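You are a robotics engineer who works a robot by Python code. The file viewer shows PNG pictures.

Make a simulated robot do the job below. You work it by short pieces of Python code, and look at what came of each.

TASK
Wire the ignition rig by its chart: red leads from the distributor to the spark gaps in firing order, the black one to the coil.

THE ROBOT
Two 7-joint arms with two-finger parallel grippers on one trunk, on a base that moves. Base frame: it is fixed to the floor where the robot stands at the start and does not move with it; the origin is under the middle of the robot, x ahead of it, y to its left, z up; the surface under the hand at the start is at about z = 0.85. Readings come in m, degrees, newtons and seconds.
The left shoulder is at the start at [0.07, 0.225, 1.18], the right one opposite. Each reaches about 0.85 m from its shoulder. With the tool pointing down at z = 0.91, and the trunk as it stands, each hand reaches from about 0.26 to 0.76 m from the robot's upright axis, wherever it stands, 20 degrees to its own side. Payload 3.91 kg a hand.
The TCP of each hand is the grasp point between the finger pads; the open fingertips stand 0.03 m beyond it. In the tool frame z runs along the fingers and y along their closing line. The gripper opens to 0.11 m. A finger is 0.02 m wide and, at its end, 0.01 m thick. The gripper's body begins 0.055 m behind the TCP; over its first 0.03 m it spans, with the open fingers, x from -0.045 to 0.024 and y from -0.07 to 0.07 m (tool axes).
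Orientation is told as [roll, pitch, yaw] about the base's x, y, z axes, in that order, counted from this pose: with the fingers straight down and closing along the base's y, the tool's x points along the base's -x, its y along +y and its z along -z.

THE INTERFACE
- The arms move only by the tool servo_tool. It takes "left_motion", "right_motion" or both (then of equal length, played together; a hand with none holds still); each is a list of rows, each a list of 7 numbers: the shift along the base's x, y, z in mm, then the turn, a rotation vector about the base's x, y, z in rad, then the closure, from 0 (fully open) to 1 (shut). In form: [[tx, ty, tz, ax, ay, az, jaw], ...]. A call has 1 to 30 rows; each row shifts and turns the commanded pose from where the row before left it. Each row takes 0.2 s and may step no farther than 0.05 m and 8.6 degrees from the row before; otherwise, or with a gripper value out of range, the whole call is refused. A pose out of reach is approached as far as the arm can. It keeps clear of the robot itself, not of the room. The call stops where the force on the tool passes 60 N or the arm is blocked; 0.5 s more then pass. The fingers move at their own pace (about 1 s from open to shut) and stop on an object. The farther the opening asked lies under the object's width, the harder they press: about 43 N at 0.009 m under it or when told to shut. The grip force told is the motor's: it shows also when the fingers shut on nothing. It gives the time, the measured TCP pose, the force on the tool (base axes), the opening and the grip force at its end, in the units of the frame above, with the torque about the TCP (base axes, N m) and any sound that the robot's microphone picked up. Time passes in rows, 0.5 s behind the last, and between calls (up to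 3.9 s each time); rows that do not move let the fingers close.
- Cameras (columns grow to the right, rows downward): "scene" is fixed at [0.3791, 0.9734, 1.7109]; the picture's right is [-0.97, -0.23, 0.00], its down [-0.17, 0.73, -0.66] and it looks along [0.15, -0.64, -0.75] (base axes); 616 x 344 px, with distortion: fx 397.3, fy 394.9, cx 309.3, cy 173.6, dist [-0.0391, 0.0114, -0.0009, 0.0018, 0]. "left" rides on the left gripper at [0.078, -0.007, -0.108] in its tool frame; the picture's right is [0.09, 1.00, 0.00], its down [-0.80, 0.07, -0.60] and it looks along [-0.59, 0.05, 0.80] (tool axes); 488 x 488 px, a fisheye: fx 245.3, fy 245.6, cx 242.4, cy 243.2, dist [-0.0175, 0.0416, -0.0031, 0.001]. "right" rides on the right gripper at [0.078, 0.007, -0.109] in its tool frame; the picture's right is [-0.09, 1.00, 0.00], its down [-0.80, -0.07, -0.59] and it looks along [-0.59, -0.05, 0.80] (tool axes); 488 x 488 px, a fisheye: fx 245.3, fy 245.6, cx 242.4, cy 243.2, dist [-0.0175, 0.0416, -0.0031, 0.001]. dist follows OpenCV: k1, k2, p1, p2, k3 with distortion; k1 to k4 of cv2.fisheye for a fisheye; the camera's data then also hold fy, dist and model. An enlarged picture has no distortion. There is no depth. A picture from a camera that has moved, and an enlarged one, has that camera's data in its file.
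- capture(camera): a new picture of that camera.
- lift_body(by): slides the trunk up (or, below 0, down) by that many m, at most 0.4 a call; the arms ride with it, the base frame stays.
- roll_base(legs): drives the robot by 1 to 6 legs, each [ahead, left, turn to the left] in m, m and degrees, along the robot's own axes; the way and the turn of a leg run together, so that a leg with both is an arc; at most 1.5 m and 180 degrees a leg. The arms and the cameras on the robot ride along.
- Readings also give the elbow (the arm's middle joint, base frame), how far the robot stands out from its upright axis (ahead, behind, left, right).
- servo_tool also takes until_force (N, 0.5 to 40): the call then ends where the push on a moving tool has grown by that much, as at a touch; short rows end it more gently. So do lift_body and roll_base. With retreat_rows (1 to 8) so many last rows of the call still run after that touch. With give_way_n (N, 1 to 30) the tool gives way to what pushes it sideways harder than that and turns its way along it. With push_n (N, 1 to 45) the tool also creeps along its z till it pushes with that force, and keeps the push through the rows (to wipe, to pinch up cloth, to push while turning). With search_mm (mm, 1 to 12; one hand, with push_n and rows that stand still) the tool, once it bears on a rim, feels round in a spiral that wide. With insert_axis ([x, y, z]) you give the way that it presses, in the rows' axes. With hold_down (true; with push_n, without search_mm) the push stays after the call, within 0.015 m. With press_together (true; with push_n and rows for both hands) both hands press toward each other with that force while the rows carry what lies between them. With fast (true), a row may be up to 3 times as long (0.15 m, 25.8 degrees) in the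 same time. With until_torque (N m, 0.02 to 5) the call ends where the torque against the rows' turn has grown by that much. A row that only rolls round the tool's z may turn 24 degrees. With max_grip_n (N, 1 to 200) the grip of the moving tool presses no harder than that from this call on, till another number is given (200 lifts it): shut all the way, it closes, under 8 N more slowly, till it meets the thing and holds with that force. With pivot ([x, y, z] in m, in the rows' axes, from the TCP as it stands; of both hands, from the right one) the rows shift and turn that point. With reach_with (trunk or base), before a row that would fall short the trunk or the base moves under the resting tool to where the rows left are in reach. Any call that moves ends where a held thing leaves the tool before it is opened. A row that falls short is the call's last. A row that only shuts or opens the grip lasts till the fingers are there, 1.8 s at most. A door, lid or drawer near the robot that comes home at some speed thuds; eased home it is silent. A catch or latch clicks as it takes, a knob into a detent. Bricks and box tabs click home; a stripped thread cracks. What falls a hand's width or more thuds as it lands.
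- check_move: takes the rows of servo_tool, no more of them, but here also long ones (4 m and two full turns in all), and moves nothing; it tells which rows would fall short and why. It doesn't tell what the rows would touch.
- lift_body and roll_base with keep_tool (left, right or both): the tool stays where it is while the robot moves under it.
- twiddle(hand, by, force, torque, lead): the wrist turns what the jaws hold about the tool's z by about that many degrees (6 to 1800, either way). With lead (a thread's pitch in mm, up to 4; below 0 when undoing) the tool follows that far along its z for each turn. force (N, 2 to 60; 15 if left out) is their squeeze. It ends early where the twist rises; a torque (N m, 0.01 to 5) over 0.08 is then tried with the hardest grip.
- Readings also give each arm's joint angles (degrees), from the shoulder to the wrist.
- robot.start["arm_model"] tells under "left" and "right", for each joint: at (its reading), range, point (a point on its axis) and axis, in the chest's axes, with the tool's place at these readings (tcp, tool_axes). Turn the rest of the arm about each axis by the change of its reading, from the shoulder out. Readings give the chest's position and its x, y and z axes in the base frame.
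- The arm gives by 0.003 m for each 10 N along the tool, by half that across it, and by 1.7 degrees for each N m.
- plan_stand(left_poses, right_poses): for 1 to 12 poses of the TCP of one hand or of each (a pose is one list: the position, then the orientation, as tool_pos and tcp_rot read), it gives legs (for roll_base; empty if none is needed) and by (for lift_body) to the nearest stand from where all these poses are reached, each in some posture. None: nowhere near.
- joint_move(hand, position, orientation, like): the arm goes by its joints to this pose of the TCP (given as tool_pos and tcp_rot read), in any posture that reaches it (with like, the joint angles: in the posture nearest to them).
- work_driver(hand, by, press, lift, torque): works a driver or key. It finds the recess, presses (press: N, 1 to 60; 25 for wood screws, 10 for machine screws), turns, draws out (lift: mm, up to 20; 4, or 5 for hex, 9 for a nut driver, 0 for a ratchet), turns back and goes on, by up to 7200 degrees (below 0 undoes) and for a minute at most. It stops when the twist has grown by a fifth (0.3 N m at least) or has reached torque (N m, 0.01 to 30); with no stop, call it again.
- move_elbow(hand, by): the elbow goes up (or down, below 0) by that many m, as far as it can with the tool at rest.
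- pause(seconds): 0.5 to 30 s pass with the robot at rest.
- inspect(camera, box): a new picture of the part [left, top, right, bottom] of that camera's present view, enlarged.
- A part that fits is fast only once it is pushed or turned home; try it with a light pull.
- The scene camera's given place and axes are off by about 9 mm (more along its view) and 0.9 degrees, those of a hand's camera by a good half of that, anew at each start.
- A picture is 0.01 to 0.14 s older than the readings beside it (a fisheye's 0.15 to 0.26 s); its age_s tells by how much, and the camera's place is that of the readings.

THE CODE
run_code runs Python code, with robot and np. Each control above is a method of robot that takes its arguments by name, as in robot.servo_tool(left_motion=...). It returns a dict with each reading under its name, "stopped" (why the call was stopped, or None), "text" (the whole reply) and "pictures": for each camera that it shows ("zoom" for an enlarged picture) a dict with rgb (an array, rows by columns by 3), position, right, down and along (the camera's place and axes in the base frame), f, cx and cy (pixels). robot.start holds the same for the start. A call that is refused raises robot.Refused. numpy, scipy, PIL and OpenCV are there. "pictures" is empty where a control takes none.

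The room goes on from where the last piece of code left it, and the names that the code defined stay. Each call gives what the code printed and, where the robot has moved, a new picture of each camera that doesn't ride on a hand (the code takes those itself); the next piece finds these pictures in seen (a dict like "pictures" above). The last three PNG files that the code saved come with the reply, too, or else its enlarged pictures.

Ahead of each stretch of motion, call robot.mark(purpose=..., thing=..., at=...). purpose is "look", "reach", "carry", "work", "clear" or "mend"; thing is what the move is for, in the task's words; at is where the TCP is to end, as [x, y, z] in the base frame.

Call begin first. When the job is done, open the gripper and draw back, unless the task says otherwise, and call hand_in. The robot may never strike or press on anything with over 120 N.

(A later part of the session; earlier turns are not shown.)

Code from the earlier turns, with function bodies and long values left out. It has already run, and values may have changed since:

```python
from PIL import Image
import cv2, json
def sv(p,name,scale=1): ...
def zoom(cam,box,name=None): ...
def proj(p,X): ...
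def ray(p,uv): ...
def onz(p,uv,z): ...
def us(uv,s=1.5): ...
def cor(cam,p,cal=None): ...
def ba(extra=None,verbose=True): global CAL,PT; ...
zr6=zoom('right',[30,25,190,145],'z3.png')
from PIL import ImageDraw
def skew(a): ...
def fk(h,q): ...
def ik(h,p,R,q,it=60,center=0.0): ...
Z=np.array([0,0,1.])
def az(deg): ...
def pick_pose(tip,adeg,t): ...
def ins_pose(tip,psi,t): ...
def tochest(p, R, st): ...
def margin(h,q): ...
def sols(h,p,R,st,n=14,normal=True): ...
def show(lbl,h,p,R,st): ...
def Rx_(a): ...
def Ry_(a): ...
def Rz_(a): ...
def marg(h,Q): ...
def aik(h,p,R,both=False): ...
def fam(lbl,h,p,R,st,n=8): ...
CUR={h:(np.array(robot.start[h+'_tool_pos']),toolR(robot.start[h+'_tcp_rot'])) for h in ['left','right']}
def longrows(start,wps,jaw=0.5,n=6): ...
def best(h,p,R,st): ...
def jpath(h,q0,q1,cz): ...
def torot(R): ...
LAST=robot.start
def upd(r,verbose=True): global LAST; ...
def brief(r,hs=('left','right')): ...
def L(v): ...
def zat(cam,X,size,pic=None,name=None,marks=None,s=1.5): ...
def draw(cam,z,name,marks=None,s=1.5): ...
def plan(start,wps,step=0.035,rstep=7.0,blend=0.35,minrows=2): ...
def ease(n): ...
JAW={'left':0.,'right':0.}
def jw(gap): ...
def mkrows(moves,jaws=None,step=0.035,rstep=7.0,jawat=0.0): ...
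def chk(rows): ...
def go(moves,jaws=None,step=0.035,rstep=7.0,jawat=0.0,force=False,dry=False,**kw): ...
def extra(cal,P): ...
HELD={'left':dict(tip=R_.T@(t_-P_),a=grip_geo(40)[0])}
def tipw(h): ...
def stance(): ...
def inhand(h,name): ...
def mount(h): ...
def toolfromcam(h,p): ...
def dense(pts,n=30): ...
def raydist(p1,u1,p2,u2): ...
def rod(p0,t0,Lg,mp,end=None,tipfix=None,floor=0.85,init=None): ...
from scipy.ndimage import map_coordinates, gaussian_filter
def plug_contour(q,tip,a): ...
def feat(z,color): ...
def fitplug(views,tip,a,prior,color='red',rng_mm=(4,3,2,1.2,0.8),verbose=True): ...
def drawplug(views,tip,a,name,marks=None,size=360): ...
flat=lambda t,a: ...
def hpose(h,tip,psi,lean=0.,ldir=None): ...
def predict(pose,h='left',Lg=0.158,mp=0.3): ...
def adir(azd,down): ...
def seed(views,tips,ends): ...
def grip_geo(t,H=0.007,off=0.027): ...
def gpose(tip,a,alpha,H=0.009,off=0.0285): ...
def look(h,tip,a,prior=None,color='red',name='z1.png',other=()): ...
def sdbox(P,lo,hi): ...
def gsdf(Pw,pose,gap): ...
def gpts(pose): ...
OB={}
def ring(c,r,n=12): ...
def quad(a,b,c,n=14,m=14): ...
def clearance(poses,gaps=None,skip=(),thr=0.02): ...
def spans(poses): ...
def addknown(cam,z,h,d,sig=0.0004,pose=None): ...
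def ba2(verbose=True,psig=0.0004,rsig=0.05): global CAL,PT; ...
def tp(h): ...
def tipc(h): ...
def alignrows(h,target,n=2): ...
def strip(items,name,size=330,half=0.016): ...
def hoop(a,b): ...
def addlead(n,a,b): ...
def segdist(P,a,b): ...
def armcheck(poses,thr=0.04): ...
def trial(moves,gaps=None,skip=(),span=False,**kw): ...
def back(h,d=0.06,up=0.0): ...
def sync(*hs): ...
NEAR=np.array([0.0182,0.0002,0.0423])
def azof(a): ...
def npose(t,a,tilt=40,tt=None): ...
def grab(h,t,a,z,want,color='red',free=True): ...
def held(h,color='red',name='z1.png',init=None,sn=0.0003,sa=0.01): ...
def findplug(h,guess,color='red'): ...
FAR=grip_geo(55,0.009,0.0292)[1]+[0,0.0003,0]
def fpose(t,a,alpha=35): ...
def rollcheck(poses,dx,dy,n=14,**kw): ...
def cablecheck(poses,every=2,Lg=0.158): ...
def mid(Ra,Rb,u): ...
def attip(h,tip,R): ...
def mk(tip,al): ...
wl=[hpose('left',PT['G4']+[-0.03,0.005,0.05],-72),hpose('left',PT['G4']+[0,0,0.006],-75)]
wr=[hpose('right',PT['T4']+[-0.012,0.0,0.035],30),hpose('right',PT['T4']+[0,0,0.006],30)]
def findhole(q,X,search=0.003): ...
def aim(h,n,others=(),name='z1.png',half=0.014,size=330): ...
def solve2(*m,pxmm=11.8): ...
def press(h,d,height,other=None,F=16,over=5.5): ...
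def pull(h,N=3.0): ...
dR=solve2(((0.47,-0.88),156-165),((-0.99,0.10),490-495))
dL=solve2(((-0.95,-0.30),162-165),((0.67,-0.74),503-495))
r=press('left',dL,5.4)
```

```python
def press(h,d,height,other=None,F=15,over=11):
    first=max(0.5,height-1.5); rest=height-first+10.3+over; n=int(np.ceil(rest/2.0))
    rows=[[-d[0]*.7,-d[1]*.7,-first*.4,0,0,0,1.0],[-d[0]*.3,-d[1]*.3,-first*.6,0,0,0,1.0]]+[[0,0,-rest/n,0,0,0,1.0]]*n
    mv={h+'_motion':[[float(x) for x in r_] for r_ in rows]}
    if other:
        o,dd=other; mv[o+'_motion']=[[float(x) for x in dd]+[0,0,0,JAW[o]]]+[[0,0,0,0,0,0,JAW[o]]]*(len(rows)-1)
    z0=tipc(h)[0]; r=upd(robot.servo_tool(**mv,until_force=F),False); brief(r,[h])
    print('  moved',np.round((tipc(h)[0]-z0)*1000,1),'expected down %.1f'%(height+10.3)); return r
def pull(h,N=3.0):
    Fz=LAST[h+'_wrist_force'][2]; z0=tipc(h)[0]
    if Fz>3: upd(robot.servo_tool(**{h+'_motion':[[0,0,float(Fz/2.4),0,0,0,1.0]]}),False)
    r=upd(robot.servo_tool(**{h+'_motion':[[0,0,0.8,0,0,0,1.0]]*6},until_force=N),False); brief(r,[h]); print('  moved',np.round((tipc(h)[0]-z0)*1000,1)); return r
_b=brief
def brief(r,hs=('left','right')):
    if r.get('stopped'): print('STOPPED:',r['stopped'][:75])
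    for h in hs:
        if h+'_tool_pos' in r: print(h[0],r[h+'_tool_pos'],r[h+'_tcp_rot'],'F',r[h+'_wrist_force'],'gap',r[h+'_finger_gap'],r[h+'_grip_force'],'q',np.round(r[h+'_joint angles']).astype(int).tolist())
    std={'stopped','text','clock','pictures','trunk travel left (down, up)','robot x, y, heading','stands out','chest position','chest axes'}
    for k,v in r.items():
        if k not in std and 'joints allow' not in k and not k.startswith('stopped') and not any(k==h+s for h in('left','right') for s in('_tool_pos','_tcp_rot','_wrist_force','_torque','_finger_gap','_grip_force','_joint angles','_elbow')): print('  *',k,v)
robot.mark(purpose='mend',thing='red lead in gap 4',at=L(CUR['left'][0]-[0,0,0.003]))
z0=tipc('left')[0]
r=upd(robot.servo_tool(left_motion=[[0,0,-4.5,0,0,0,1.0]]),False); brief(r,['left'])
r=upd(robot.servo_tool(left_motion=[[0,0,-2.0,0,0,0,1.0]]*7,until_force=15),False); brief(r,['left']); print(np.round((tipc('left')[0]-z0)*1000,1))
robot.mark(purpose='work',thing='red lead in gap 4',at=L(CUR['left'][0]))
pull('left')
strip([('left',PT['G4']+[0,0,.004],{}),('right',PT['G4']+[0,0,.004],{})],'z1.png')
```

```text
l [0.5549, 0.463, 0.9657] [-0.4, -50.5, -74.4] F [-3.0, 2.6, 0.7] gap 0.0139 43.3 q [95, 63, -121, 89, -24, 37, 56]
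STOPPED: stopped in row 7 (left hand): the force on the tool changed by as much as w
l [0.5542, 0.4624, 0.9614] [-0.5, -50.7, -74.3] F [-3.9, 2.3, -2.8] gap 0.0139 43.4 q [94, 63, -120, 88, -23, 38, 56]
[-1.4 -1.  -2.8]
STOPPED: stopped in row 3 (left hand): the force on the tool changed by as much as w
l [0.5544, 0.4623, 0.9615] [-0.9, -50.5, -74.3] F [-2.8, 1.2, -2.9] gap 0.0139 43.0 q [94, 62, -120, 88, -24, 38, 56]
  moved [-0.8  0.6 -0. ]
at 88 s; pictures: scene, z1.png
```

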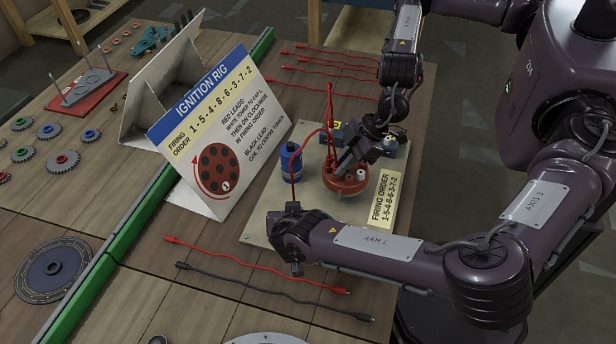

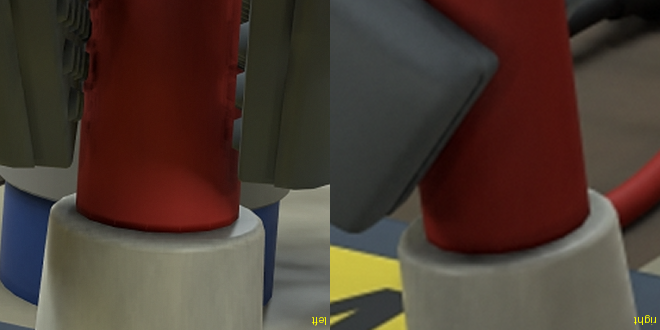

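```python
c=cor('right',zr6); NP={}
for k,(u,e) in dict(C=((663,470),(677,538)),D=((510,411),(536,485)),E=((431,343),(465,428)),F=((453,487),(481,552)),G=((362,422),(398,495))).items():
    t=onz(c,us(u),0.859); e_=onz(c,us(e),0.859); NP[k]=(t,(t-e_)/np.linalg.norm(t-e_)); print(k,np.round(t,4),round(azof(t-e_),1))
sync(); by=stance()[1]
Rpick=pick_pose([0,0,0],175,40)[1]
wl=[back('left',0.05),(np.array([0.40,by+0.22,1.06]),mid(CUR['left'][1],Rpick,0.25))]
wr=[back('right',0.06),(np.array([0.41,by-0.10,1.07]),hpose('right',[0,0,0],80)[1])]
ps=trial({'left':wl,'right':wr},gaps=dict(left=0.03,right=0.024))
rollcheck({'left':wl[-1],'right':wr[-1]},0,-0.36)
```

```text
C [ 0.3653 -0.1351  0.859 ] 176.5
D [ 0.3174 -0.25    0.859 ] 176.1
E [ 0.2766 -0.2902  0.859 ] 175.6
F [ 0.3581 -0.329   0.859 ] 174.7
G [ 0.3115 -0.3783  0.859 ] 174.3
  every row is in reach
  clear(n=12): r-plugT8 3 tip@0; r-plugT4 3 tip@0; r-relT8 3 finger@0; r-T4 4 tip@0; l-plugG4 6 tip@0; r-hoop8 6 finger@0; r-relT4 6 tip@0; l-G4 7 tip@0; r-T8 8 tip@0; r-hoop4 8 motor@0; l-relG4 9 tip@1; r-T5 12 tip@0; l-hoop4 16 finger@0; r-TC 19 tip@0; b-hands 102 @0
  arms: b-arms 201@0 {'l': [107, 81, -104, 124, -64, 21, 83], 'r': [93, 62, -90, 125, -58, 13, 77]}
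  clear(n=14): b-hands 258 @0
at 88 s; pictures: scene
```

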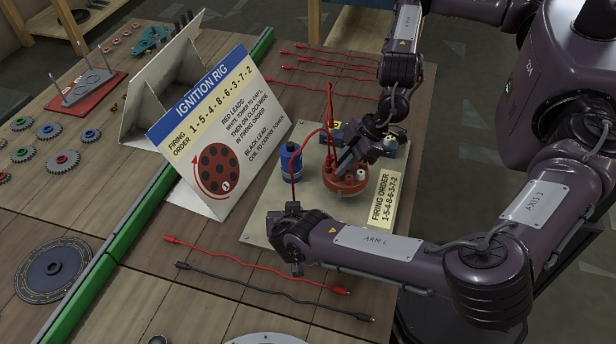

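```python
for k in 'CDEFG':
    t,a=NP[k]; print(k,[(round(t[1]+d,2),int(best('left',*npose(t,a),(0,t[1]+d,0,1.27))[0]),int(best('right',*fpose([0.73,t[1]-0.04,0.853],adir(-6,30)),(0,t[1]+d,0,1.27))[0])) for d in(-0.08,-0.04,0,0.03)])
for by in [-0.17,-0.13,-0.08,-0.03,0.03]:
    st=(0,by,0,1.27)
    print(by,[int(best('left',*ins_pose(PT['T6'],psi,40),st)[0]) for psi in(-20,-10,0,10)],[int(best('right',*ins_pose(PT['G6'],psi,55),st)[0]) for psi in(50,65,80)])
for psi in(-25,-15,-5,5,15):
    print(psi,end=''); clearance({'left':[ins_pose(PT['T6']-[0,0,0.010],psi,40)]},gaps=dict(left=0.024),skip=('T6',),thr=0.015)
```

```text
C [(np.float64(-0.22), 10, 6), (np.float64(-0.18), 9, 14), (np.float64(-0.14), 6, 21), (np.float64(-0.11), 1, 26)]
D [(np.float64(-0.33), 14, 6), (np.float64(-0.29), 16, 14), (np.float64(-0.25), 15, 21), (np.float64(-0.22), 11, 26)]
E [(np.float64(-0.37), 14, 6), (np.float64(-0.33), 13, 14), (np.float64(-0.29), 10, 21), (np.float64(-0.26), 10, 26)]
F [(np.float64(-0.41), 10, 6), (np.float64(-0.37), 9, 14), (np.float64(-0.33), 7, 21), (np.float64(-0.3), 2, 26)]
G [(np.float64(-0.46), 14, 6), (np.float64(-0.42), 15, 14), (np.float64(-0.38), 15, 21), (np.float64(-0.35), 10, 26)]
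-0.17 [33, 31, 27, 24] [9, 12, 14]
-0.13 [30, 26, 23, 20] [16, 20, 22]
-0.08 [25, 21, 18, 15] [25, 30, 31]
-0.03 [20, 17, 15, 13] [32, 37, 39]
0.03 [17, 15, 12, 14] [29, 31, 36]
-25  clear(n=1): b-hands -17 @0; l-hoop4 -3 body@0; l-plugT8 -3 finger@0; l-relT8 -1 finger@0; l-hoop8 0 finger@0; l-T3 3 tip@0; l-T8 4 tip@0; l-plugT4 10 finger@0; l-relT4 12 finger@0
-15  clear(n=1): b-hands -23 @0; l-relT8 0 finger@0; l-plugT8 1 finger@0; l-hoop8 3 finger@0; l-hoop4 4 body@0; l-T8 4 tip@0; l-T3 5 tip@0
-5  clear(n=1): b-hands -37 @0; l-plugT8 4 tip@0; l-relT8 4 finger@0; l-T8 5 tip@0; l-T3 7 tip@0; l-hoop8 7 finger@0; l-hoop4 13 body@0
5  clear(n=1): b-hands -39 @0; l-plugT8 3 tip@0; l-T8 8 tip@0; l-relT8 9 tip@0; l-T3 9 tip@0; l-hoop8 12 finger@0
15  clear(n=1): b-hands -22 @0; l-plugT8 3 tip@0; l-relT8 10 tip@0; l-T8 10 tip@0; l-T3 11 tip@0; l-TC 14 tip@0
at 88 s; pictures: none, as the robot has not moved
```

```python
def release(gl,gr,thing):
    robot.mark(purpose='clear',thing=thing,at=L(back('left',0.05)[0]))
    j=dict(left=jw(gl),right=jw(gr))
    r=upd(robot.servo_tool(left_motion=[[0,0,0,0,0,0,j['left']]],right_motion=[[0,0,0,0,0,0,j['right']]])); JAW.update(j); sync()
release(0.03,0.024,'red lead of gap 4')
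wl[0]=back('left',0.05); wr[0]=back('right',0.06)
r=go({'left':wl,'right':wr},{'left':jw(0.036),'right':jw(0.036)},jawat=0.5)
sync(); rollcheck(CUR,0,-0.39)
robot.mark(purpose='reach',thing='red lead for gap 6, near plug',at=L(npose(*NP['C'])[0]))
r=upd(robot.roll_base(legs=[[0,-0.16-stance()[1],0]])); print(stance())
zoom('scene',[230,60,430,240],'z1.png')
sync(); t,a=NP['C']
wl=[npose(t+[0,0,0.07],a)]; wr=[gpose([0.70,t[1]-0.14,0.854+0.13],adir(-8,30),35)]
ps=trial({'left':wl,'right':wr},gaps=dict(left=0.036,right=0.036))
ps=trial({'left':wl+[npose(t,a)]},gaps=dict(left=0.036,right=0.036))
```

```text
l [0.5537, 0.4627, 0.9613] [-1.1, -50.4, -74.3] F [-0.5, 0.2, -0.3] gap 0.0298 0.1 q [94, 62, -120, 88, -24, 38, 56]
r [0.4713, 0.3141, 1.0004] [-0.2, -35.1, 30.2] F [0.3, -0.4, -0.4] gap 0.024 0.0 q [90, 13, -98, 106, -64, -33, 146]
  * left_mean force [-1.08, 0.7, -0.9]
  * right_mean force [-0.53, -0.04, -0.31]
l [0.398, 0.4506, 1.0605] [-12.2, -29.0, -53.0] F [0.6, -0.2, -0.6] gap 0.0359 0.0 q [115, 84, -112, 127, -63, 20, 83]
r [0.4083, 0.1295, 1.0715] [0.3, -35.4, 79.7] F [0.9, 0.7, 0.2] gap 0.0362 0.0 q [93, 65, -90, 128, -57, 12, 78]
  err l [-2.   2.   0.5] [-0.1 -0.7  0.3]
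  err r [-1.7  0.9  1.5] [ 0.6  0.1 -0.1]
  clear(n=14): b-hands 258 @1
l [0.3969, 0.0594, 1.0611] [-12.3, -28.6, -53.5] F [-0.5, -0.6, -0.9] gap 0.0359 0.1 q [115, 83, -111, 127, -64, 20, 83]
r [0.4032, -0.2634, 1.0719] [0.3, -35.4, 79.3] F [0.3, -0.2, 0.2] gap 0.0362 0.0 q [93, 65, -90, 128, -57, 12, 78]
(-0.0007, -0.1643, -1.1, 1.2699)
  every row is in reach
  clear(n=18): b-hands 47 @17
  arms: b-arms 18@17 {'l': [96, -3, -128, 63, -84, 57, 141], 'r': [104, 11, -120, 65, -59, 2, -26]}
  every row is in reach
  clear(n=17): l-table 0 @16; b-hands 41 @13
  arms: b-arms 62@14 {'l': [87, -8, -133, 53, -79, 56, 139]}
at 95 s; pictures: scene, z1.png
```

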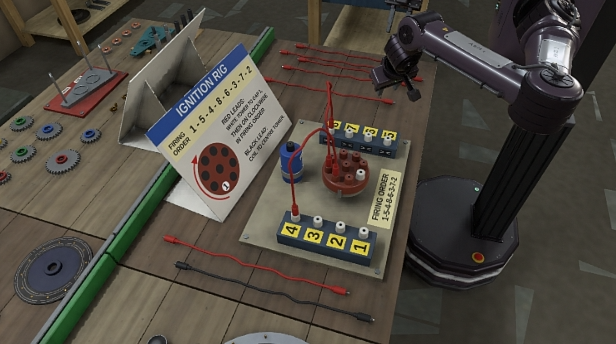

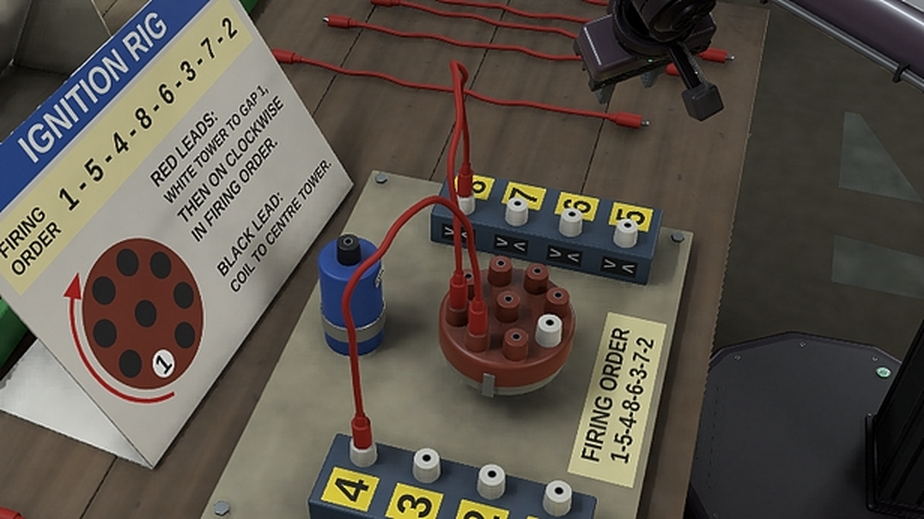

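```python
wr=[gpose([0.70,t[1]-0.20,0.854+0.13],adir(-8,30),35)]
ps=trial({'left':wl,'right':wr},gaps=dict(left=0.036,right=0.036))
r=go({'left':wl,'right':wr})
t,a,z=look('left',t,a,flat)
sync(); p,R=npose(t,a)
r=go({'left':[(p,R)]},step=0.022)
t,a,z=look('left',t,a,flat)
```

```text
every row is in reach
  clear(n=18): b-hands 87 @17
  arms: b-arms 64@17 {'l': [96, -3, -128, 63, -84, 57, 141], 'r': [105, 20, -119, 69, -58, 0, -31]}
l [0.4047, -0.1354, 0.948] [0.0, 39.7, -3.4] F [0.0, 0.0, -0.3] gap 0.0359 0.0 q [100, -3, -130, 70, -75, 59, 149]
r [0.6696, -0.3273, 1.0206] [0.0, 24.7, 171.9] F [-0.1, 0.3, -0.2] gap 0.0362 0.1 q [106, 22, -119, 73, -59, -1, -30]
  err l [-1.7  2.4 -1.7] [-0.  -0.3  0.1]
  err r [-0.7  3.6  0.4] [ 0.   0.3 -0.1]
fit n 43 rms 0.54 tip [ 0.3672 -0.1336  0.8591] az 176.1 down 0.1
  in tool: tip [-27.9  -0.4  92.4] a [0.768 0.009 0.64 ] | by cam: tip [-26.5   0.2  92. ] alpha 50.0
l [0.4075, -0.1341, 0.8793] [0.2, 40.1, -3.5] F [0.1, 0.3, 0.3] gap 0.0359 0.0 q [90, -8, -136, 59, -71, 59, 146]
  err l [-0.7  2.5 -0.5] [0.2 0.1 0.3]
fit n 43 rms 0.62 tip [ 0.3685 -0.1355  0.8568] az 176.1 down -0.3
  in tool: tip [15.2 -4.  42.3] a [0.769 0.005 0.64 ] | by cam: tip [17.6 -1.6 44.9] alpha 50.1
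at 101 s; pictures: scene, z1.png
```

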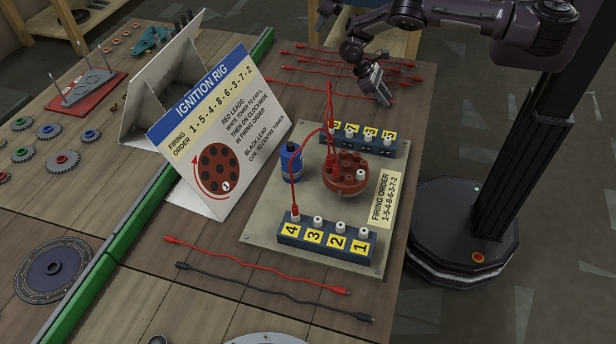

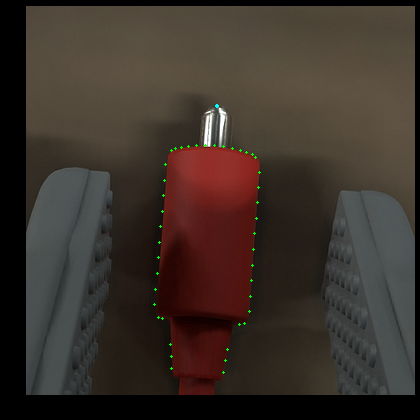

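```python
def grab(h,t,a,z,want,color='red',free=True):
    P,R=toolfromcam(h,z)
    if free: t,a=fitplug([cor(h,z)],t,a,lambda t,a:[0.],color,rng_mm=(1.2,0.8))
    tt=R.T@(t-P); at=R.T@a; e=(tt-want)
    n=np.array([at[2],0,-at[0]]); en=e@n; e=e-n*np.clip(en,-0.0005,0.001)
    d=R@e*1000; print('  before: tip',np.round(tt*1000,1),'trim',np.round(d,1))
    rows=[[float(d[0]),float(d[1]),float(d[2]),0,0,0,JAW[h]]] if np.linalg.norm(d)>0.8 else []
    r=upd(robot.servo_tool(**{h+'_motion':rows+[[0,0,0,0,0,0,1.0]]}),False); brief(r,[h]); JAW[h]=1.0
    at[1]=0; at/=np.linalg.norm(at); t0=tt-(e if rows else 0); t0[1]=0.0002
    HELD[h]=held(h,color,init=dict(tip=t0,a=at),sn=0.0005,sa=0.004); return r
grab('left',t,a,z,NEAR)
sync(); p0,R0_=CUR['left']; by=stance()[1]; yl=t[1]
wl=[(p0+[0.0,0,0.04],R0_),hpose('left',[0.355,yl+0.005,0.95],-33,16,-7)]; predict(wl[-1])
wr=[gpose([0.705,yl-0.03,0.854+0.10],adir(-7,30),35)]
ps=trial({'left':wl,'right':wr})
```

```text
fit n 43 rms 0.52 tip [ 0.3683 -0.1355  0.856 ] az 176.1 down -0.4
  before: tip [17.2 -1.5 45.6] trim [-1.5 -1.6 -2.6]
l [0.4075, -0.1359, 0.8795] [0.1, 40.1, -3.5] F [1.9, 0.9, 5.6] gap 0.0141 42.6 q [90, -8, -136, 59, -71, 59, 146]
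left held: tip [19.2  0.5 43.2] alpha 50.2 side 0.2
   -> free tip [ 0.717 -0.175  0.852] down 39 top 1.045
  every row is in reach
  clear(n=15): l-table -1 @0; b-hands 82 @2
  arms: b-arms 66@2 {'l': [96, 48, -113, 142, -47, -37, 141], 'r': [93, -8, -111, 41, -65, -3, -32]}
at 102 s; pictures: scene, z1.png
```

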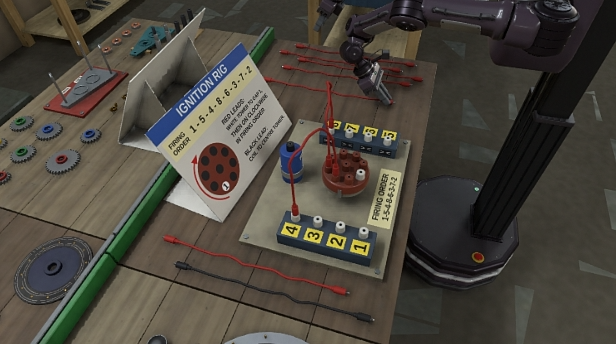

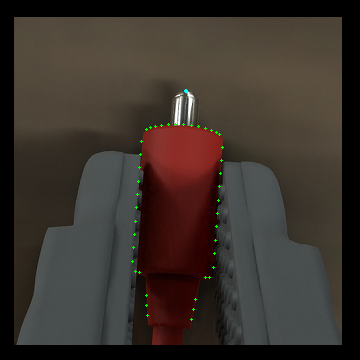

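```python
HELD['left']=mk([19.6,0.3,42.7],50.1)
wl=[(p0+[0.0,0,0.04],R0_),hpose('left',[0.36,yl-0.0,0.95],-33,16,-6)]
robot.mark(purpose='carry',thing='red lead for gap 6',at=L(wl[-1][0]))
r=go({'left':wl,'right':wr})
d2,d1=findplug('right',np.array([0.715,yl-0.03,0.865]))
```

```text
l [0.352, -0.1263, 0.9968] [-8.6, -35.5, -26.9] F [-0.6, -0.6, -0.6] gap 0.014 42.9 q [106, 39, -120, 142, -44, -37, 149]
r [0.6764, -0.1612, 0.9918] [0.0, 25.0, 172.8] F [0.0, -0.1, -0.8] gap 0.0362 0.0 q [98, -6, -118, 49, -61, 2, -24]
  err l [-3.2 -0.2  1. ] [ 0.1 -0.1  0.2]
  err r [1.1 0.7 1.6] [ 0.   0.  -0.2]
at 106 s; pictures: scene, z2.png, z3.png
```

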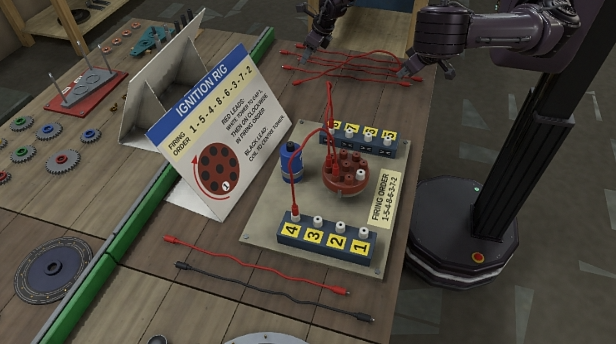

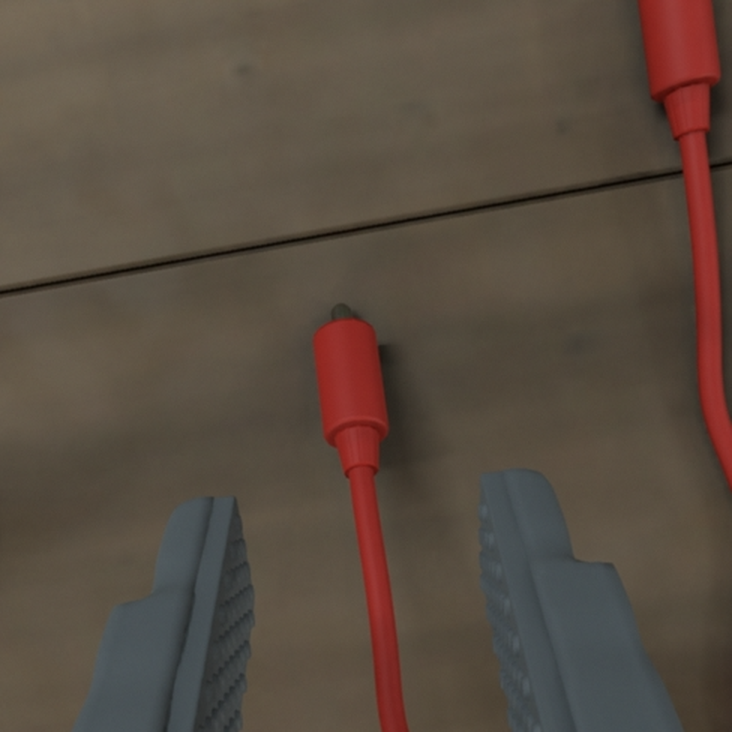

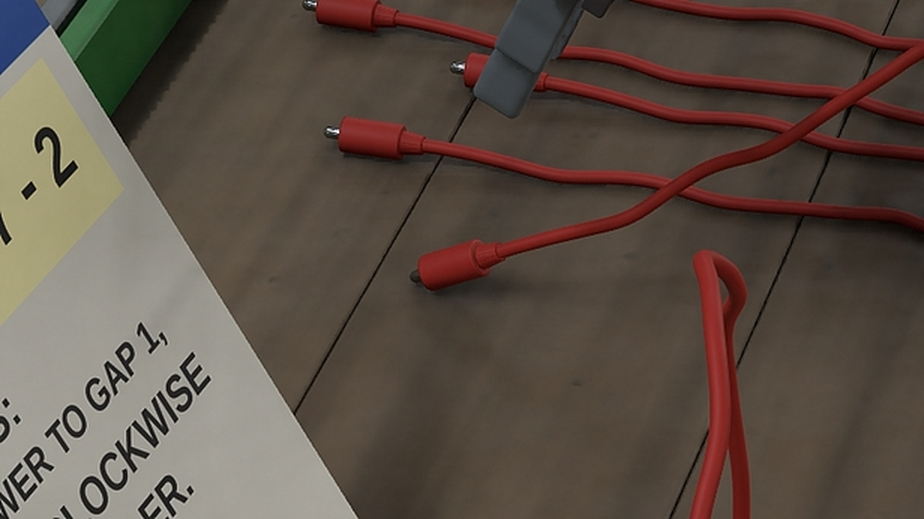

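```python
def farpick(h,views,tips,ends,thing,color='red',alpha=35):
    t,a=seed(views,tips,ends); t,a=fitplug(views,t,a,lambda t,a:[0.],color)
    sync(); p,R=fpose(t,a,alpha); w=[(p-R[:,2]*0.045,R),(p,R)]
    ps=trial({h:w},gaps={h:0.036})
    robot.mark(purpose='reach',thing=thing,at=L(p))
    r=go({h:w},{h:jw(0.036)},step=0.025)
    return look(h,t,a,color=color)
t,a,z=farpick('right',[cor('scene',d1),cor('right',d2)],[(412,277),(341,306)],[(501,251),(362,472)],'red lead for gap 6, far plug')
```

```text
fit n 84 rms 0.49 tip [ 0.7404 -0.1653  0.853 ] az -3.5 down 28.0
  every row is in reach
  clear(n=6): r-table 7 @5; b-hands 183 @2
  arms: b-arms 88@5 {'r': [77, -23, -147, 12, -44, 22, -25]}
r [0.7099, -0.1615, 0.8898] [-0.1, 26.6, 176.8] F [0.6, 0.1, -0.3] gap 0.0362 0.2 q [80, -18, -130, 17, -49, 10, -36]
  err r [1.2 1.5 1.3] [0.1 0.4 0.3]
fit n 43 rms 0.53 tip [ 0.7413 -0.1648  0.8548] az -4.3 down 29.3
  in tool: tip [12.5  1.6 45.5] a [0.561 0.019 0.828] | by cam: tip [10.8  2.6 46. ] alpha 34.0
at 108 s; pictures: scene, z1.png
```

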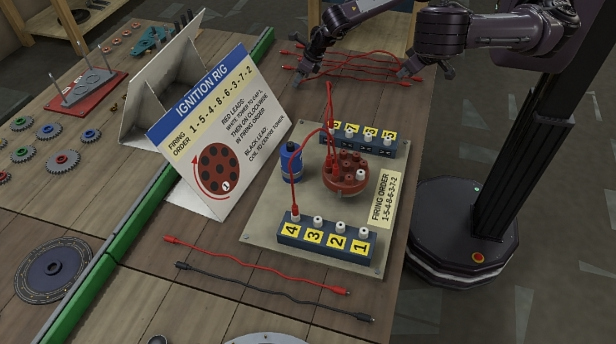

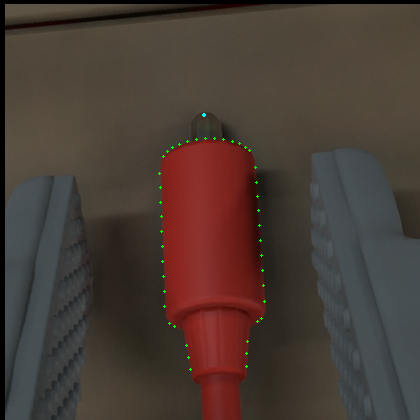

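```python
def grab(h,t,a,z,want,color='red'):
    P,R=toolfromcam(h,z); tt=R.T@(t-P); at=R.T@a; e=(tt-want)
    n=np.array([at[2],0,-at[0]]); e=e-n*(e@n)
    d=R@e*1000; print('  before: tip',np.round(tt*1000,1),'trim',np.round(d,1))
    rows=[[float(d[0]),float(d[1]),float(d[2]),0,0,0,JAW[h]]] if np.linalg.norm(d)>0.8 else []
    r=upd(robot.servo_tool(**{h+'_motion':rows+[[0,0,0,0,0,0,1.0]]}),False); brief(r,[h]); JAW[h]=1.0
    at[1]=0; at/=np.linalg.norm(at); t0=tt-(e if rows else 0); t0[1]=0.0002
    HELD[h]=held(h,color,init=dict(tip=t0,a=at),sn=0.0005,sa=0.006); return r
grab('right',t,a,z,FAR)
sync(); pr,Rr=CUR['right']; tr=pr+Rr@HELD['right']['tip']
fin=hpose('right',PT['G6']+[0,0,0.006],70)
wr=[attip('right',tr+[-0.025,0,0.05],mid(Rr,fin[1],0.08)),attip('right',[0.56,-0.11,0.97],mid(Rr,fin[1],0.65)),hpose('right',PT['G6']+[0.005,-0.04,0.045],72),fin]
wl=[hpose('left',[0.41,-0.04,0.98],-30,8,-20),hpose('left',[0.445,0.12,1.01],-15),hpose('left',PT['T6']+[-0.025,-0.005,0.035],0),hpose('left',PT['T6']+[0,0,0.006],0)]
ps=trial({'left':wl,'right':wr},span=True); cablecheck(ps)
```

```text
before: tip [10.8  2.6 46. ] trim [-0.9 -2.2  0.4]
r [0.7081, -0.1641, 0.8914] [0.1, 26.6, 176.9] F [-0.4, 0.4, 0.1] gap 0.0143 42.4 q [80, -17, -122, 19, -51, 4, -40]
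right held: tip [11.3  0.5 47. ] alpha 34.1 side 0.4
  every row is in reach
  clear(n=22): r-table 8 @0; l-plugT8 8 tip@21; l-hoop8 10 finger@21; l-relT8 11 tip@21; l-hoop4 17 body@21; b-hands 70 @21
  arms: b-arms 89@0 {'l': [67, 103, -89, 121, -19, -17, 96], 'r': [74, -11, -86, 74, -57, -22, 91]}
  span [0.35 0.31 0.27 0.24 0.23 0.23 0.23 0.21 0.19 0.18 0.17]
  cable: hoop8 13@21; right -9@6
at 109 s; pictures: scene, z1.png
```

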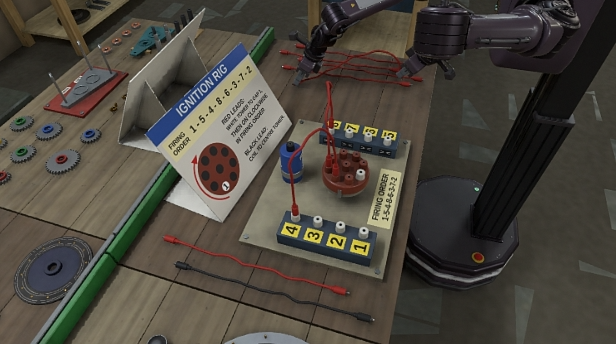

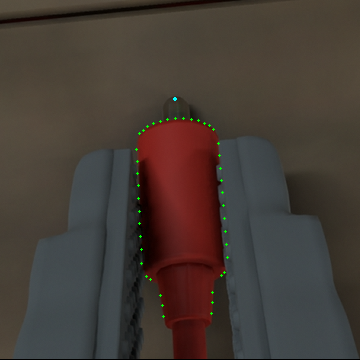

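```python
wl[-1]=hpose('left',PT['T6']+[0,0,0.008],0); wr[-1]=hpose('right',PT['G6']+[0,0,0.008],70)
robot.mark(purpose='carry',thing='red lead to tower 6 and gap 6',at=L(wl[-1][0]))
r=go({'left':wl,'right':wr},step=0.03)
oL=aim('left','T6',('right','scene'),'z1.png'); oR=aim('right','G6',('left','scene'),'z2.png')
zoom('scene',[260,50,430,210],'z3.png');
```

```text
l [0.4846, 0.2644, 1.0135] [-0.2, -50.2, 0.2] F [0.6, 1.5, -0.8] gap 0.014 43.0 q [-23, 44, 35, 120, -56, -31, 70]
r [0.4186, 0.1008, 0.9859] [-0.5, -33.7, 70.1] F [0.2, -0.5, -0.2] gap 0.0143 42.6 q [70, -8, -81, 78, -60, -27, 90]
  err l [-0.1  2.5 -3.1] [-0.1 -0.1  0. ]
  err r [-3.3 -4.   1.5] [-0.4  0.1 -0.2]
left pin-T6 (mm): [1.  1.6 6.7] score 0.91 shift of socket [-0.4  0.2 -1. ] tilt [ 0.  -0.1]
right pin-G6 (mm): [-3.4 -3.  10.5] score 0.90 shift of socket [-0.4 -0.7 -1.1] tilt [-0.1 -0.4]
at 118 s; pictures: scene, z1.png, z2.png, z3.png
```

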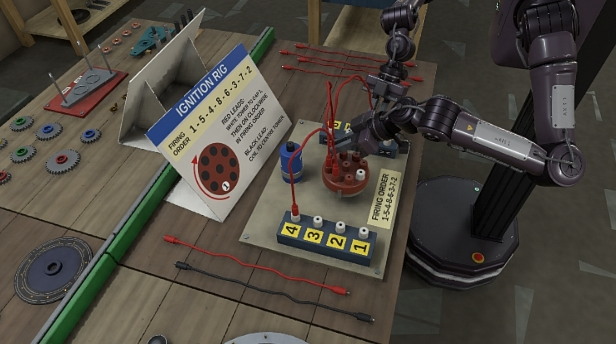

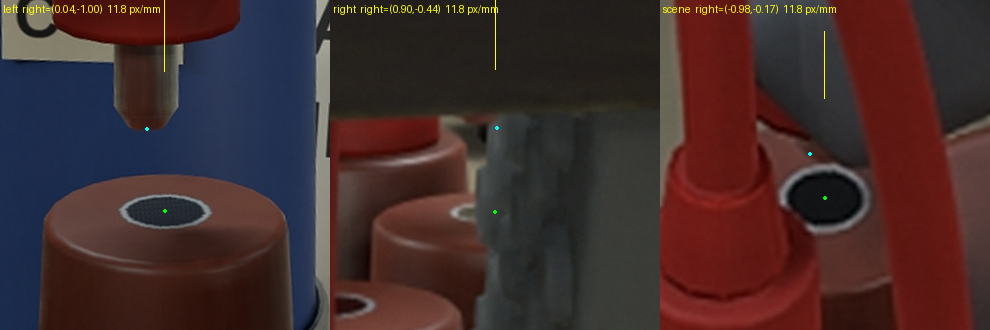

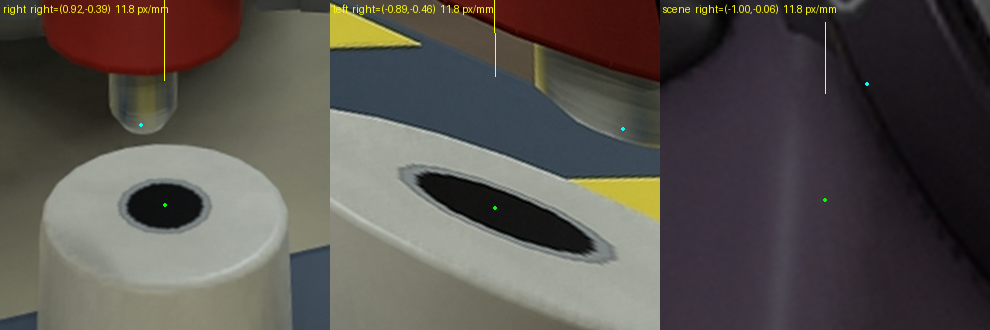

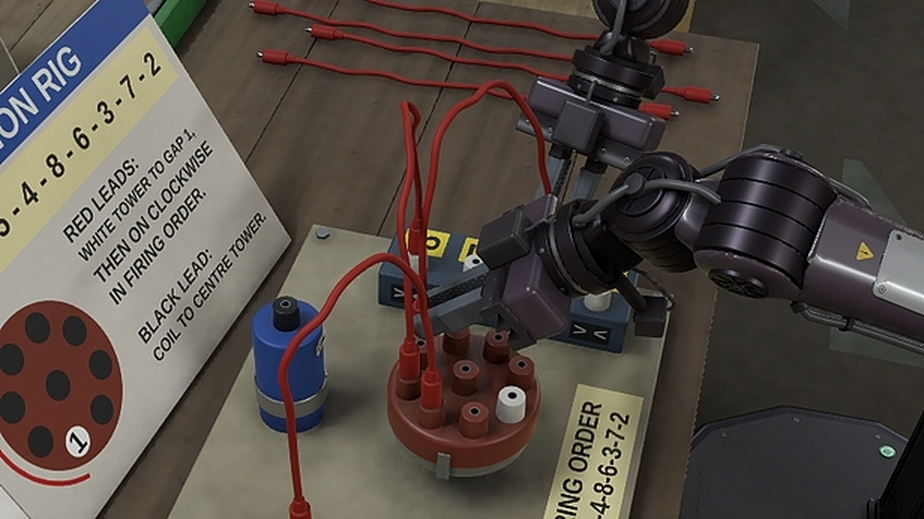

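```python
def topcheck(h,n,off,cam='scene',name='z1.png',color='red'):
    X=PT[n]; t=X+off; a=tipc(h)[1]; z=zat(cam,X+[0,0,0.025],60); q=cor(cam,z); uv,sc=findhole(q,X)
    d=ray(q,uv); o=np.array(q['position']); Xs=o+d*((X-o)@d); print('score %.2f'%sc,np.round((Xs-X)*1000,1))
    if sc<0.45: Xs=X
    drawplug([q],Xs+off,a,name,marks={'hole':Xs},size=720)
topcheck('left','T6',oL[0])
```

```text
score 0.87 [-0.1 -0.1  0.2]
at 118 s; pictures: z1.png
```

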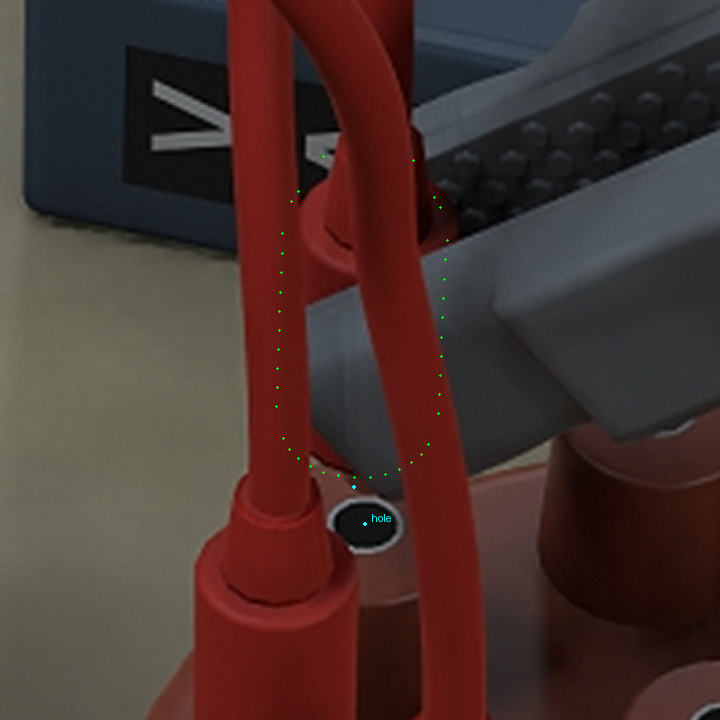

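```python
robot.mark(purpose='work',thing='red lead into tower 6',at=L(CUR['left'][0]-[0,0,0.017]))
r=press('left',[-0.2,1.55],7.0,other=('right',[3.3,3.0,-4.5]))
if 'snap' in str(r.get('heard')): pull('left')
strip([('left',PT['T6']+[0,0,.004],{}),('right',PT['T6']+[0,0,.004],{})],'z1.png')
oR=aim('right','G6',('left',),'z2.png')
```

```text
STOPPED: stopped in row 14 (left hand): the force on the tool changed by as much as 
l [0.4848, 0.261, 0.997] [0.1, -50.7, 0.4] F [-3.6, 1.6, 2.8] gap 0.014 42.9 q [-24, 43, 33, 119, -51, -32, 67]
  * heard snap
  moved [ -1.2  -2.3 -15.5] expected down 17.3
STOPPED: stopped in row 4 (left hand): the force on the tool changed by as much as w
l [0.4851, 0.261, 0.9973] [0.2, -50.2, 0.2] F [-1.7, 0.4, 0.4] gap 0.014 43.5 q [-24, 44, 33, 119, -52, -32, 68]
  moved [ 1.5  1.7 -0.3]
right pin-G6 (mm): [ 0.5 -0.3  6. ] score 0.89 shift of socket [ 0.4 -0.1  0.1] tilt [-0.1 -0.5]
at 123 s; pictures: scene, z1.png, z2.png
```

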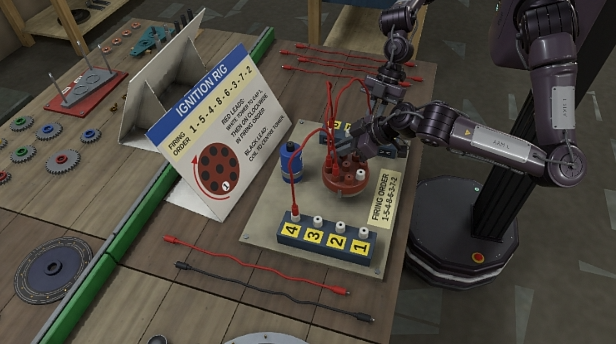

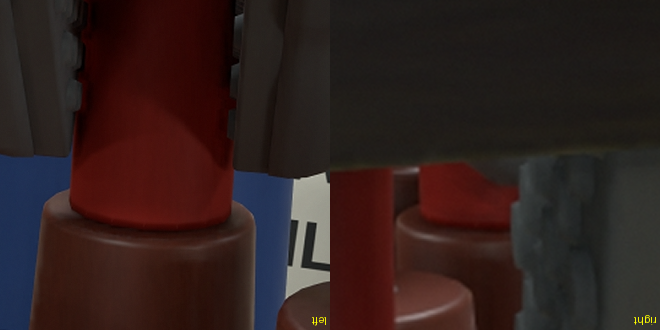

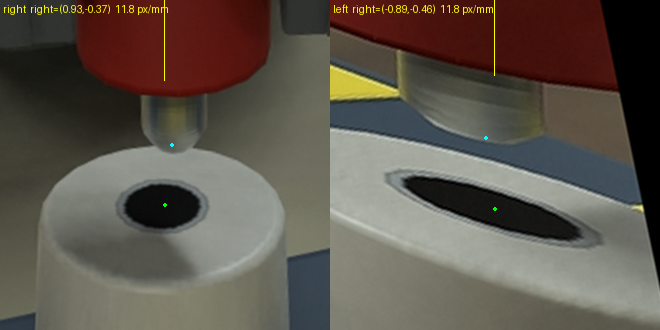

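```python
robot.mark(purpose='work',thing='red lead into gap 6',at=L(CUR['right'][0]-[0,0,0.016]))
r=press('right',[1.0,-0.15],5.8)
if 'snap' in str(r.get('heard')): pull('right')
strip([('right',PT['G6']+[0,0,.004],{}),('left',PT['G6']+[0,0,.004],{})],'z1.png')
addlead('6','T6','G6')
z=zoom('scene',[260,50,430,210]); draw('scene',z,'z2.png',{' '*i:p for i,p in enumerate(np.r_[OB['hoop6'][0][::2],OB['hoop4'][0][::2]])})
sv(robot.capture(camera='right')['pictures']['right'],'z3.png',1.5)
```

```text
STOPPED: stopped in row 14 (right hand): the force on the tool changed by as much as
r [0.4216, 0.1036, 0.9666] [-0.4, -34.5, 70.1] F [0.0, -0.2, 1.7] gap 0.0143 43.3 q [68, -8, -83, 76, -57, -27, 87]
  * heard snap
  moved [ -1.3  -1.3 -16. ] expected down 16.1
STOPPED: stopped in row 5 (right hand): the force on the tool changed by as much as 
r [0.4216, 0.1039, 0.9668] [-0.5, -33.9, 70.1] F [2.2, -0.3, -0.2] gap 0.0143 43.4 q [68, -9, -83, 76, -57, -27, 87]
  moved [1.1 1.1 0.6]
at 128 s; pictures: scene, z1.png, z2.png, z3.png
```

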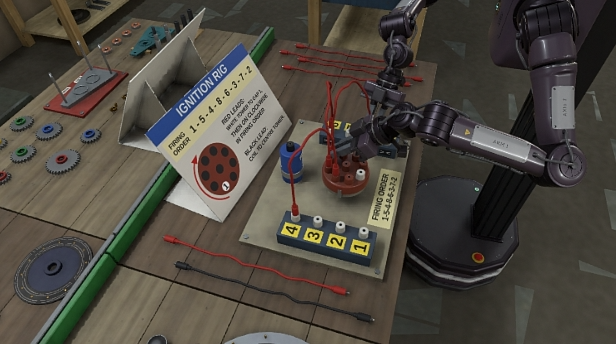

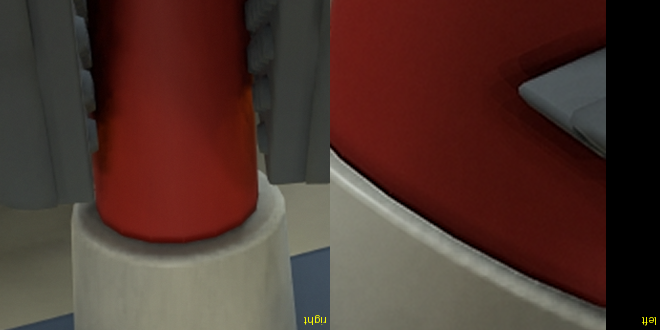

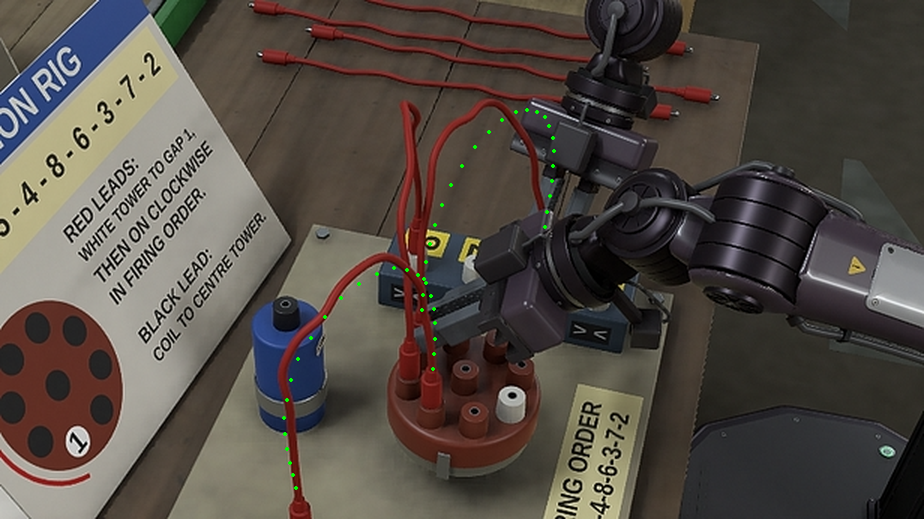

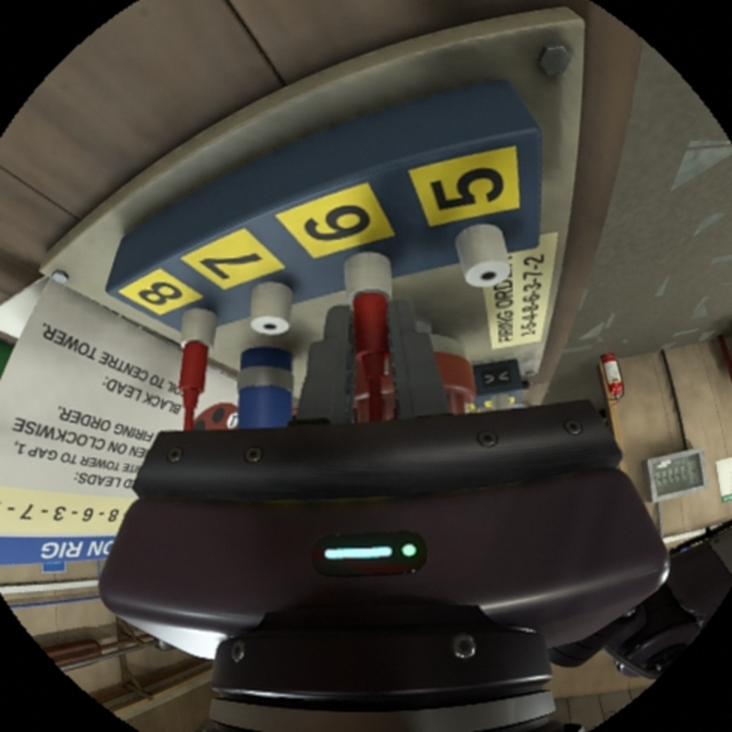

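```python
def lean(n,d): 
    P=OB['hoop'+n][0]; z0=min(P[0,2],P[-1,2]); u=np.sin(np.linspace(0,np.pi,len(P)))**2; OB['hoop'+n]=(P+np.outer(u,d),0.003)
lean('6',[0.025,-0.005,0])
sync(); by=stance()[1]; t,a=NP['D']; DY=-0.105
wr=[back('right',0.06),(np.array([0.47,-0.10,1.07]),hpose('right',[0,0,0],110)[1]),gpose([0.70,t[1]-DY-0.20,0.854+0.13],adir(-8,30),35)]
pp=npose(t+[0,-DY,0.07],a)
for m in [0.3,0.5]:
    wl=[back('left',0.05),(np.array([0.375,0.20,1.06]),mid(CUR['left'][1],pp[1],0.12)),(np.array([0.365,0.03,1.04]),mid(CUR['left'][1],pp[1],m)),pp]
    ps=trial({'left':wl,'right':wr},gaps=dict(left=0.024,right=0.03))
```

```text
left hand would fall short: row 6, 7, 8, 9, 10, 19, 20, 21 (row 6: joint 4, 5 at its end (1 is at the shoulder); short by 0.012 m and 1.0 degrees; the last pose is in reach with the trunk moved by -0.3 m; with reach_with the robot looks for a place from which the rows are in reach)
  clear(n=22): l-plugT6 3 tip@0; l-plugT8 4 tip@0; l-relT8 5 finger@0; r-hoop6 5 motor@0; r-plugG6 5 tip@0; l-T6 6 tip@0; l-relT6 6 tip@0; l-hoop8 7 finger@0; l-T8 7 tip@0; r-relG6 8 tip@0; r-G6 9 tip@0; l-hoop6 10 finger@0; l-T3 11 tip@0; l-hoop4 16 body@0; b-hands 69 @0
  arms: b-arms 92@21 {'l': [93, 5, -116, 77, -84, 46, 152], 'r': [104, 21, -118, 69, -59, 0, -33]}
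  left hand would fall short: row 7, 16, 17, 18, 19, 20, 21 (row 7: joint 4, 5 at its end (1 is at the shoulder); short by 0.009 m and 2.0 degrees; the last pose is in reach with the trunk moved by -0.3 m; with reach_with the robot looks for a place from which the rows are in reach)
  clear(n=22): l-plugT6 3 tip@0; l-plugT8 4 tip@0; l-relT8 5 finger@0; r-hoop6 5 motor@0; r-plugG6 5 tip@0; l-T6 6 tip@0; l-relT6 6 tip@0; l-hoop8 7 finger@0; l-T8 7 tip@0; r-relG6 8 tip@0; r-G6 9 tip@0; l-hoop6 10 finger@0; l-T3 11 tip@0; l-hoop4 16 body@0; b-hands 69 @0
  arms: b-arms 121@0 {'l': [-66, 147, 50, 114, -46, 39, 172], 'r': [104, 21, -118, 69, -59, 0, -33]}
at 128 s; pictures: scene
```

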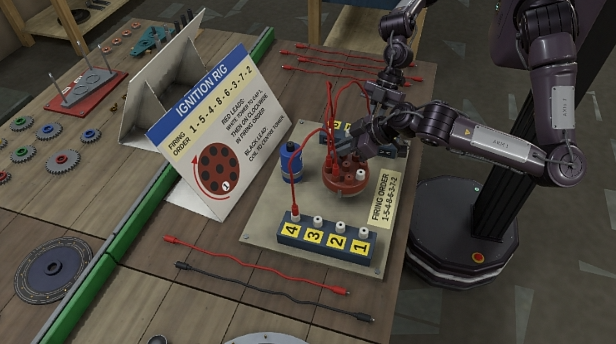

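```python
import itertools
good=[]
for (x1,z1,psi1,l1),(x2,z2,psi2,l2) in itertools.product([(0.385,0.985,-20,0),(0.385,0.985,-40,0),(0.38,0.99,-20,20)],[(0.38,0.96,-35,10),(0.39,0.95,-20,10),(0.38,0.95,-50,10),(0.38,0.96,-45,35)]):
    wl=[back('left',0.045),hpose('left',[x1,0.20,z1],psi1,l1),hpose('left',[x1-0.005,0.06,z1-0.015],psi1-10,l1),hpose('left',[x2,by+0.03,z2],psi2,l2),pp]
    rows,poses=mkrows({'left':wl}); tx=chk(rows); print((x1,z1,psi1,l1),(x2,z2,psi2,l2),len(rows['left_motion']),tx[:150])
```

```text
(0.385, 0.985, -20, 0) (0.38, 0.96, -35, 10) 28 left hand would fall short: row 9, 10, 11, 12, 13, 14, 15, 18, 19, 20, 21, 22, 23, 24, 25, 26, 27 (row 9: joint 4, 5 at its end (1 is at the shoulder)
(0.385, 0.985, -20, 0) (0.39, 0.95, -20, 10) 27 left hand would fall short: row 9, 10, 11, 12, 13, 14, 15, 19, 20, 21, 22, 23, 24, 25, 26 (row 9: joint 4, 5 at its end (1 is at the shoulder); short 
(0.385, 0.985, -20, 0) (0.38, 0.95, -50, 10) 29 left hand would fall short: row 9, 10, 12, 13, 14, 15, 16, 17, 18, 19, 20, 21, 22, 23, 24, 25, 26, 27, 28 (row 9: joint 4, 5 at its end (1 is at the s
(0.385, 0.985, -20, 0) (0.38, 0.96, -45, 35) 26 left hand would fall short: row 9, 10, 11, 12, 13, 14, 15, 16, 17, 18, 19, 20, 21, 22, 23, 24, 25 (row 9: joint 4, 5 at its end (1 is at the shoulder)
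(0.385, 0.985, -40, 0) (0.38, 0.96, -35, 10) 31 left hand would fall short: row 7, 8, 9, 10, 11, 12, 13, 14, 15, 16 (row 7: the arm would meet the other arm; short by 0.031 m and 2.0 degrees; the la
(0.385, 0.985, -40, 0) (0.39, 0.95, -20, 10) 30 left hand would fall short: row 13, 14, 15, 16, 17, 18, 19, 20, 21, 22, 23, 24, 25, 26, 27, 28, 29 (row 13: the arm would meet the other arm; short by
(0.385, 0.985, -40, 0) (0.38, 0.95, -50, 10) 32 left hand would fall short: row 7, 8, 9, 10, 11, 12, 13, 14, 15, 16 (row 7: the arm would meet the other arm; short by 0.026 m and 1.0 degrees; the la
(0.385, 0.985, -40, 0) (0.38, 0.96, -45, 35) 29 left hand would fall short: row 13, 14, 15, 16, 17, 18, 19, 20, 21, 22, 23, 24, 25, 26, 27, 28 (row 13: the arm would meet the other arm; short by 0.0
(0.38, 0.99, -20, 20) (0.38, 0.96, -35, 10) 29 left hand would fall short: row 10, 11, 12, 13, 14, 15, 16, 17, 18, 19, 20, 21, 22, 23, 24, 25, 26, 27, 28 (row 10: the arm would meet the other arm; 
(0.38, 0.99, -20, 20) (0.39, 0.95, -20, 10) 28 left hand would fall short: row 10, 11, 12, 13, 14, 15, 16, 17, 18, 19, 20, 21, 22, 23, 24, 25, 26, 27 (row 10: the arm would meet the other arm; shor
(0.38, 0.99, -20, 20) (0.38, 0.95, -50, 10) 30 left hand would fall short: row 10, 11, 12, 13, 14, 15, 16, 17, 18, 19, 20, 21, 22, 23, 24, 25, 26, 27, 28, 29 (row 10: the arm would meet the other a
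(0.38, 0.99, -20, 20) (0.38, 0.96, -45, 35) 27 left hand would fall short: row 10, 11, 12, 13, 14, 15, 16, 17, 18, 19, 20, 21, 22, 23, 24, 25, 26, 27 (row 10: the arm would meet the other arm; shor
at 128 s; pictures: scene
```

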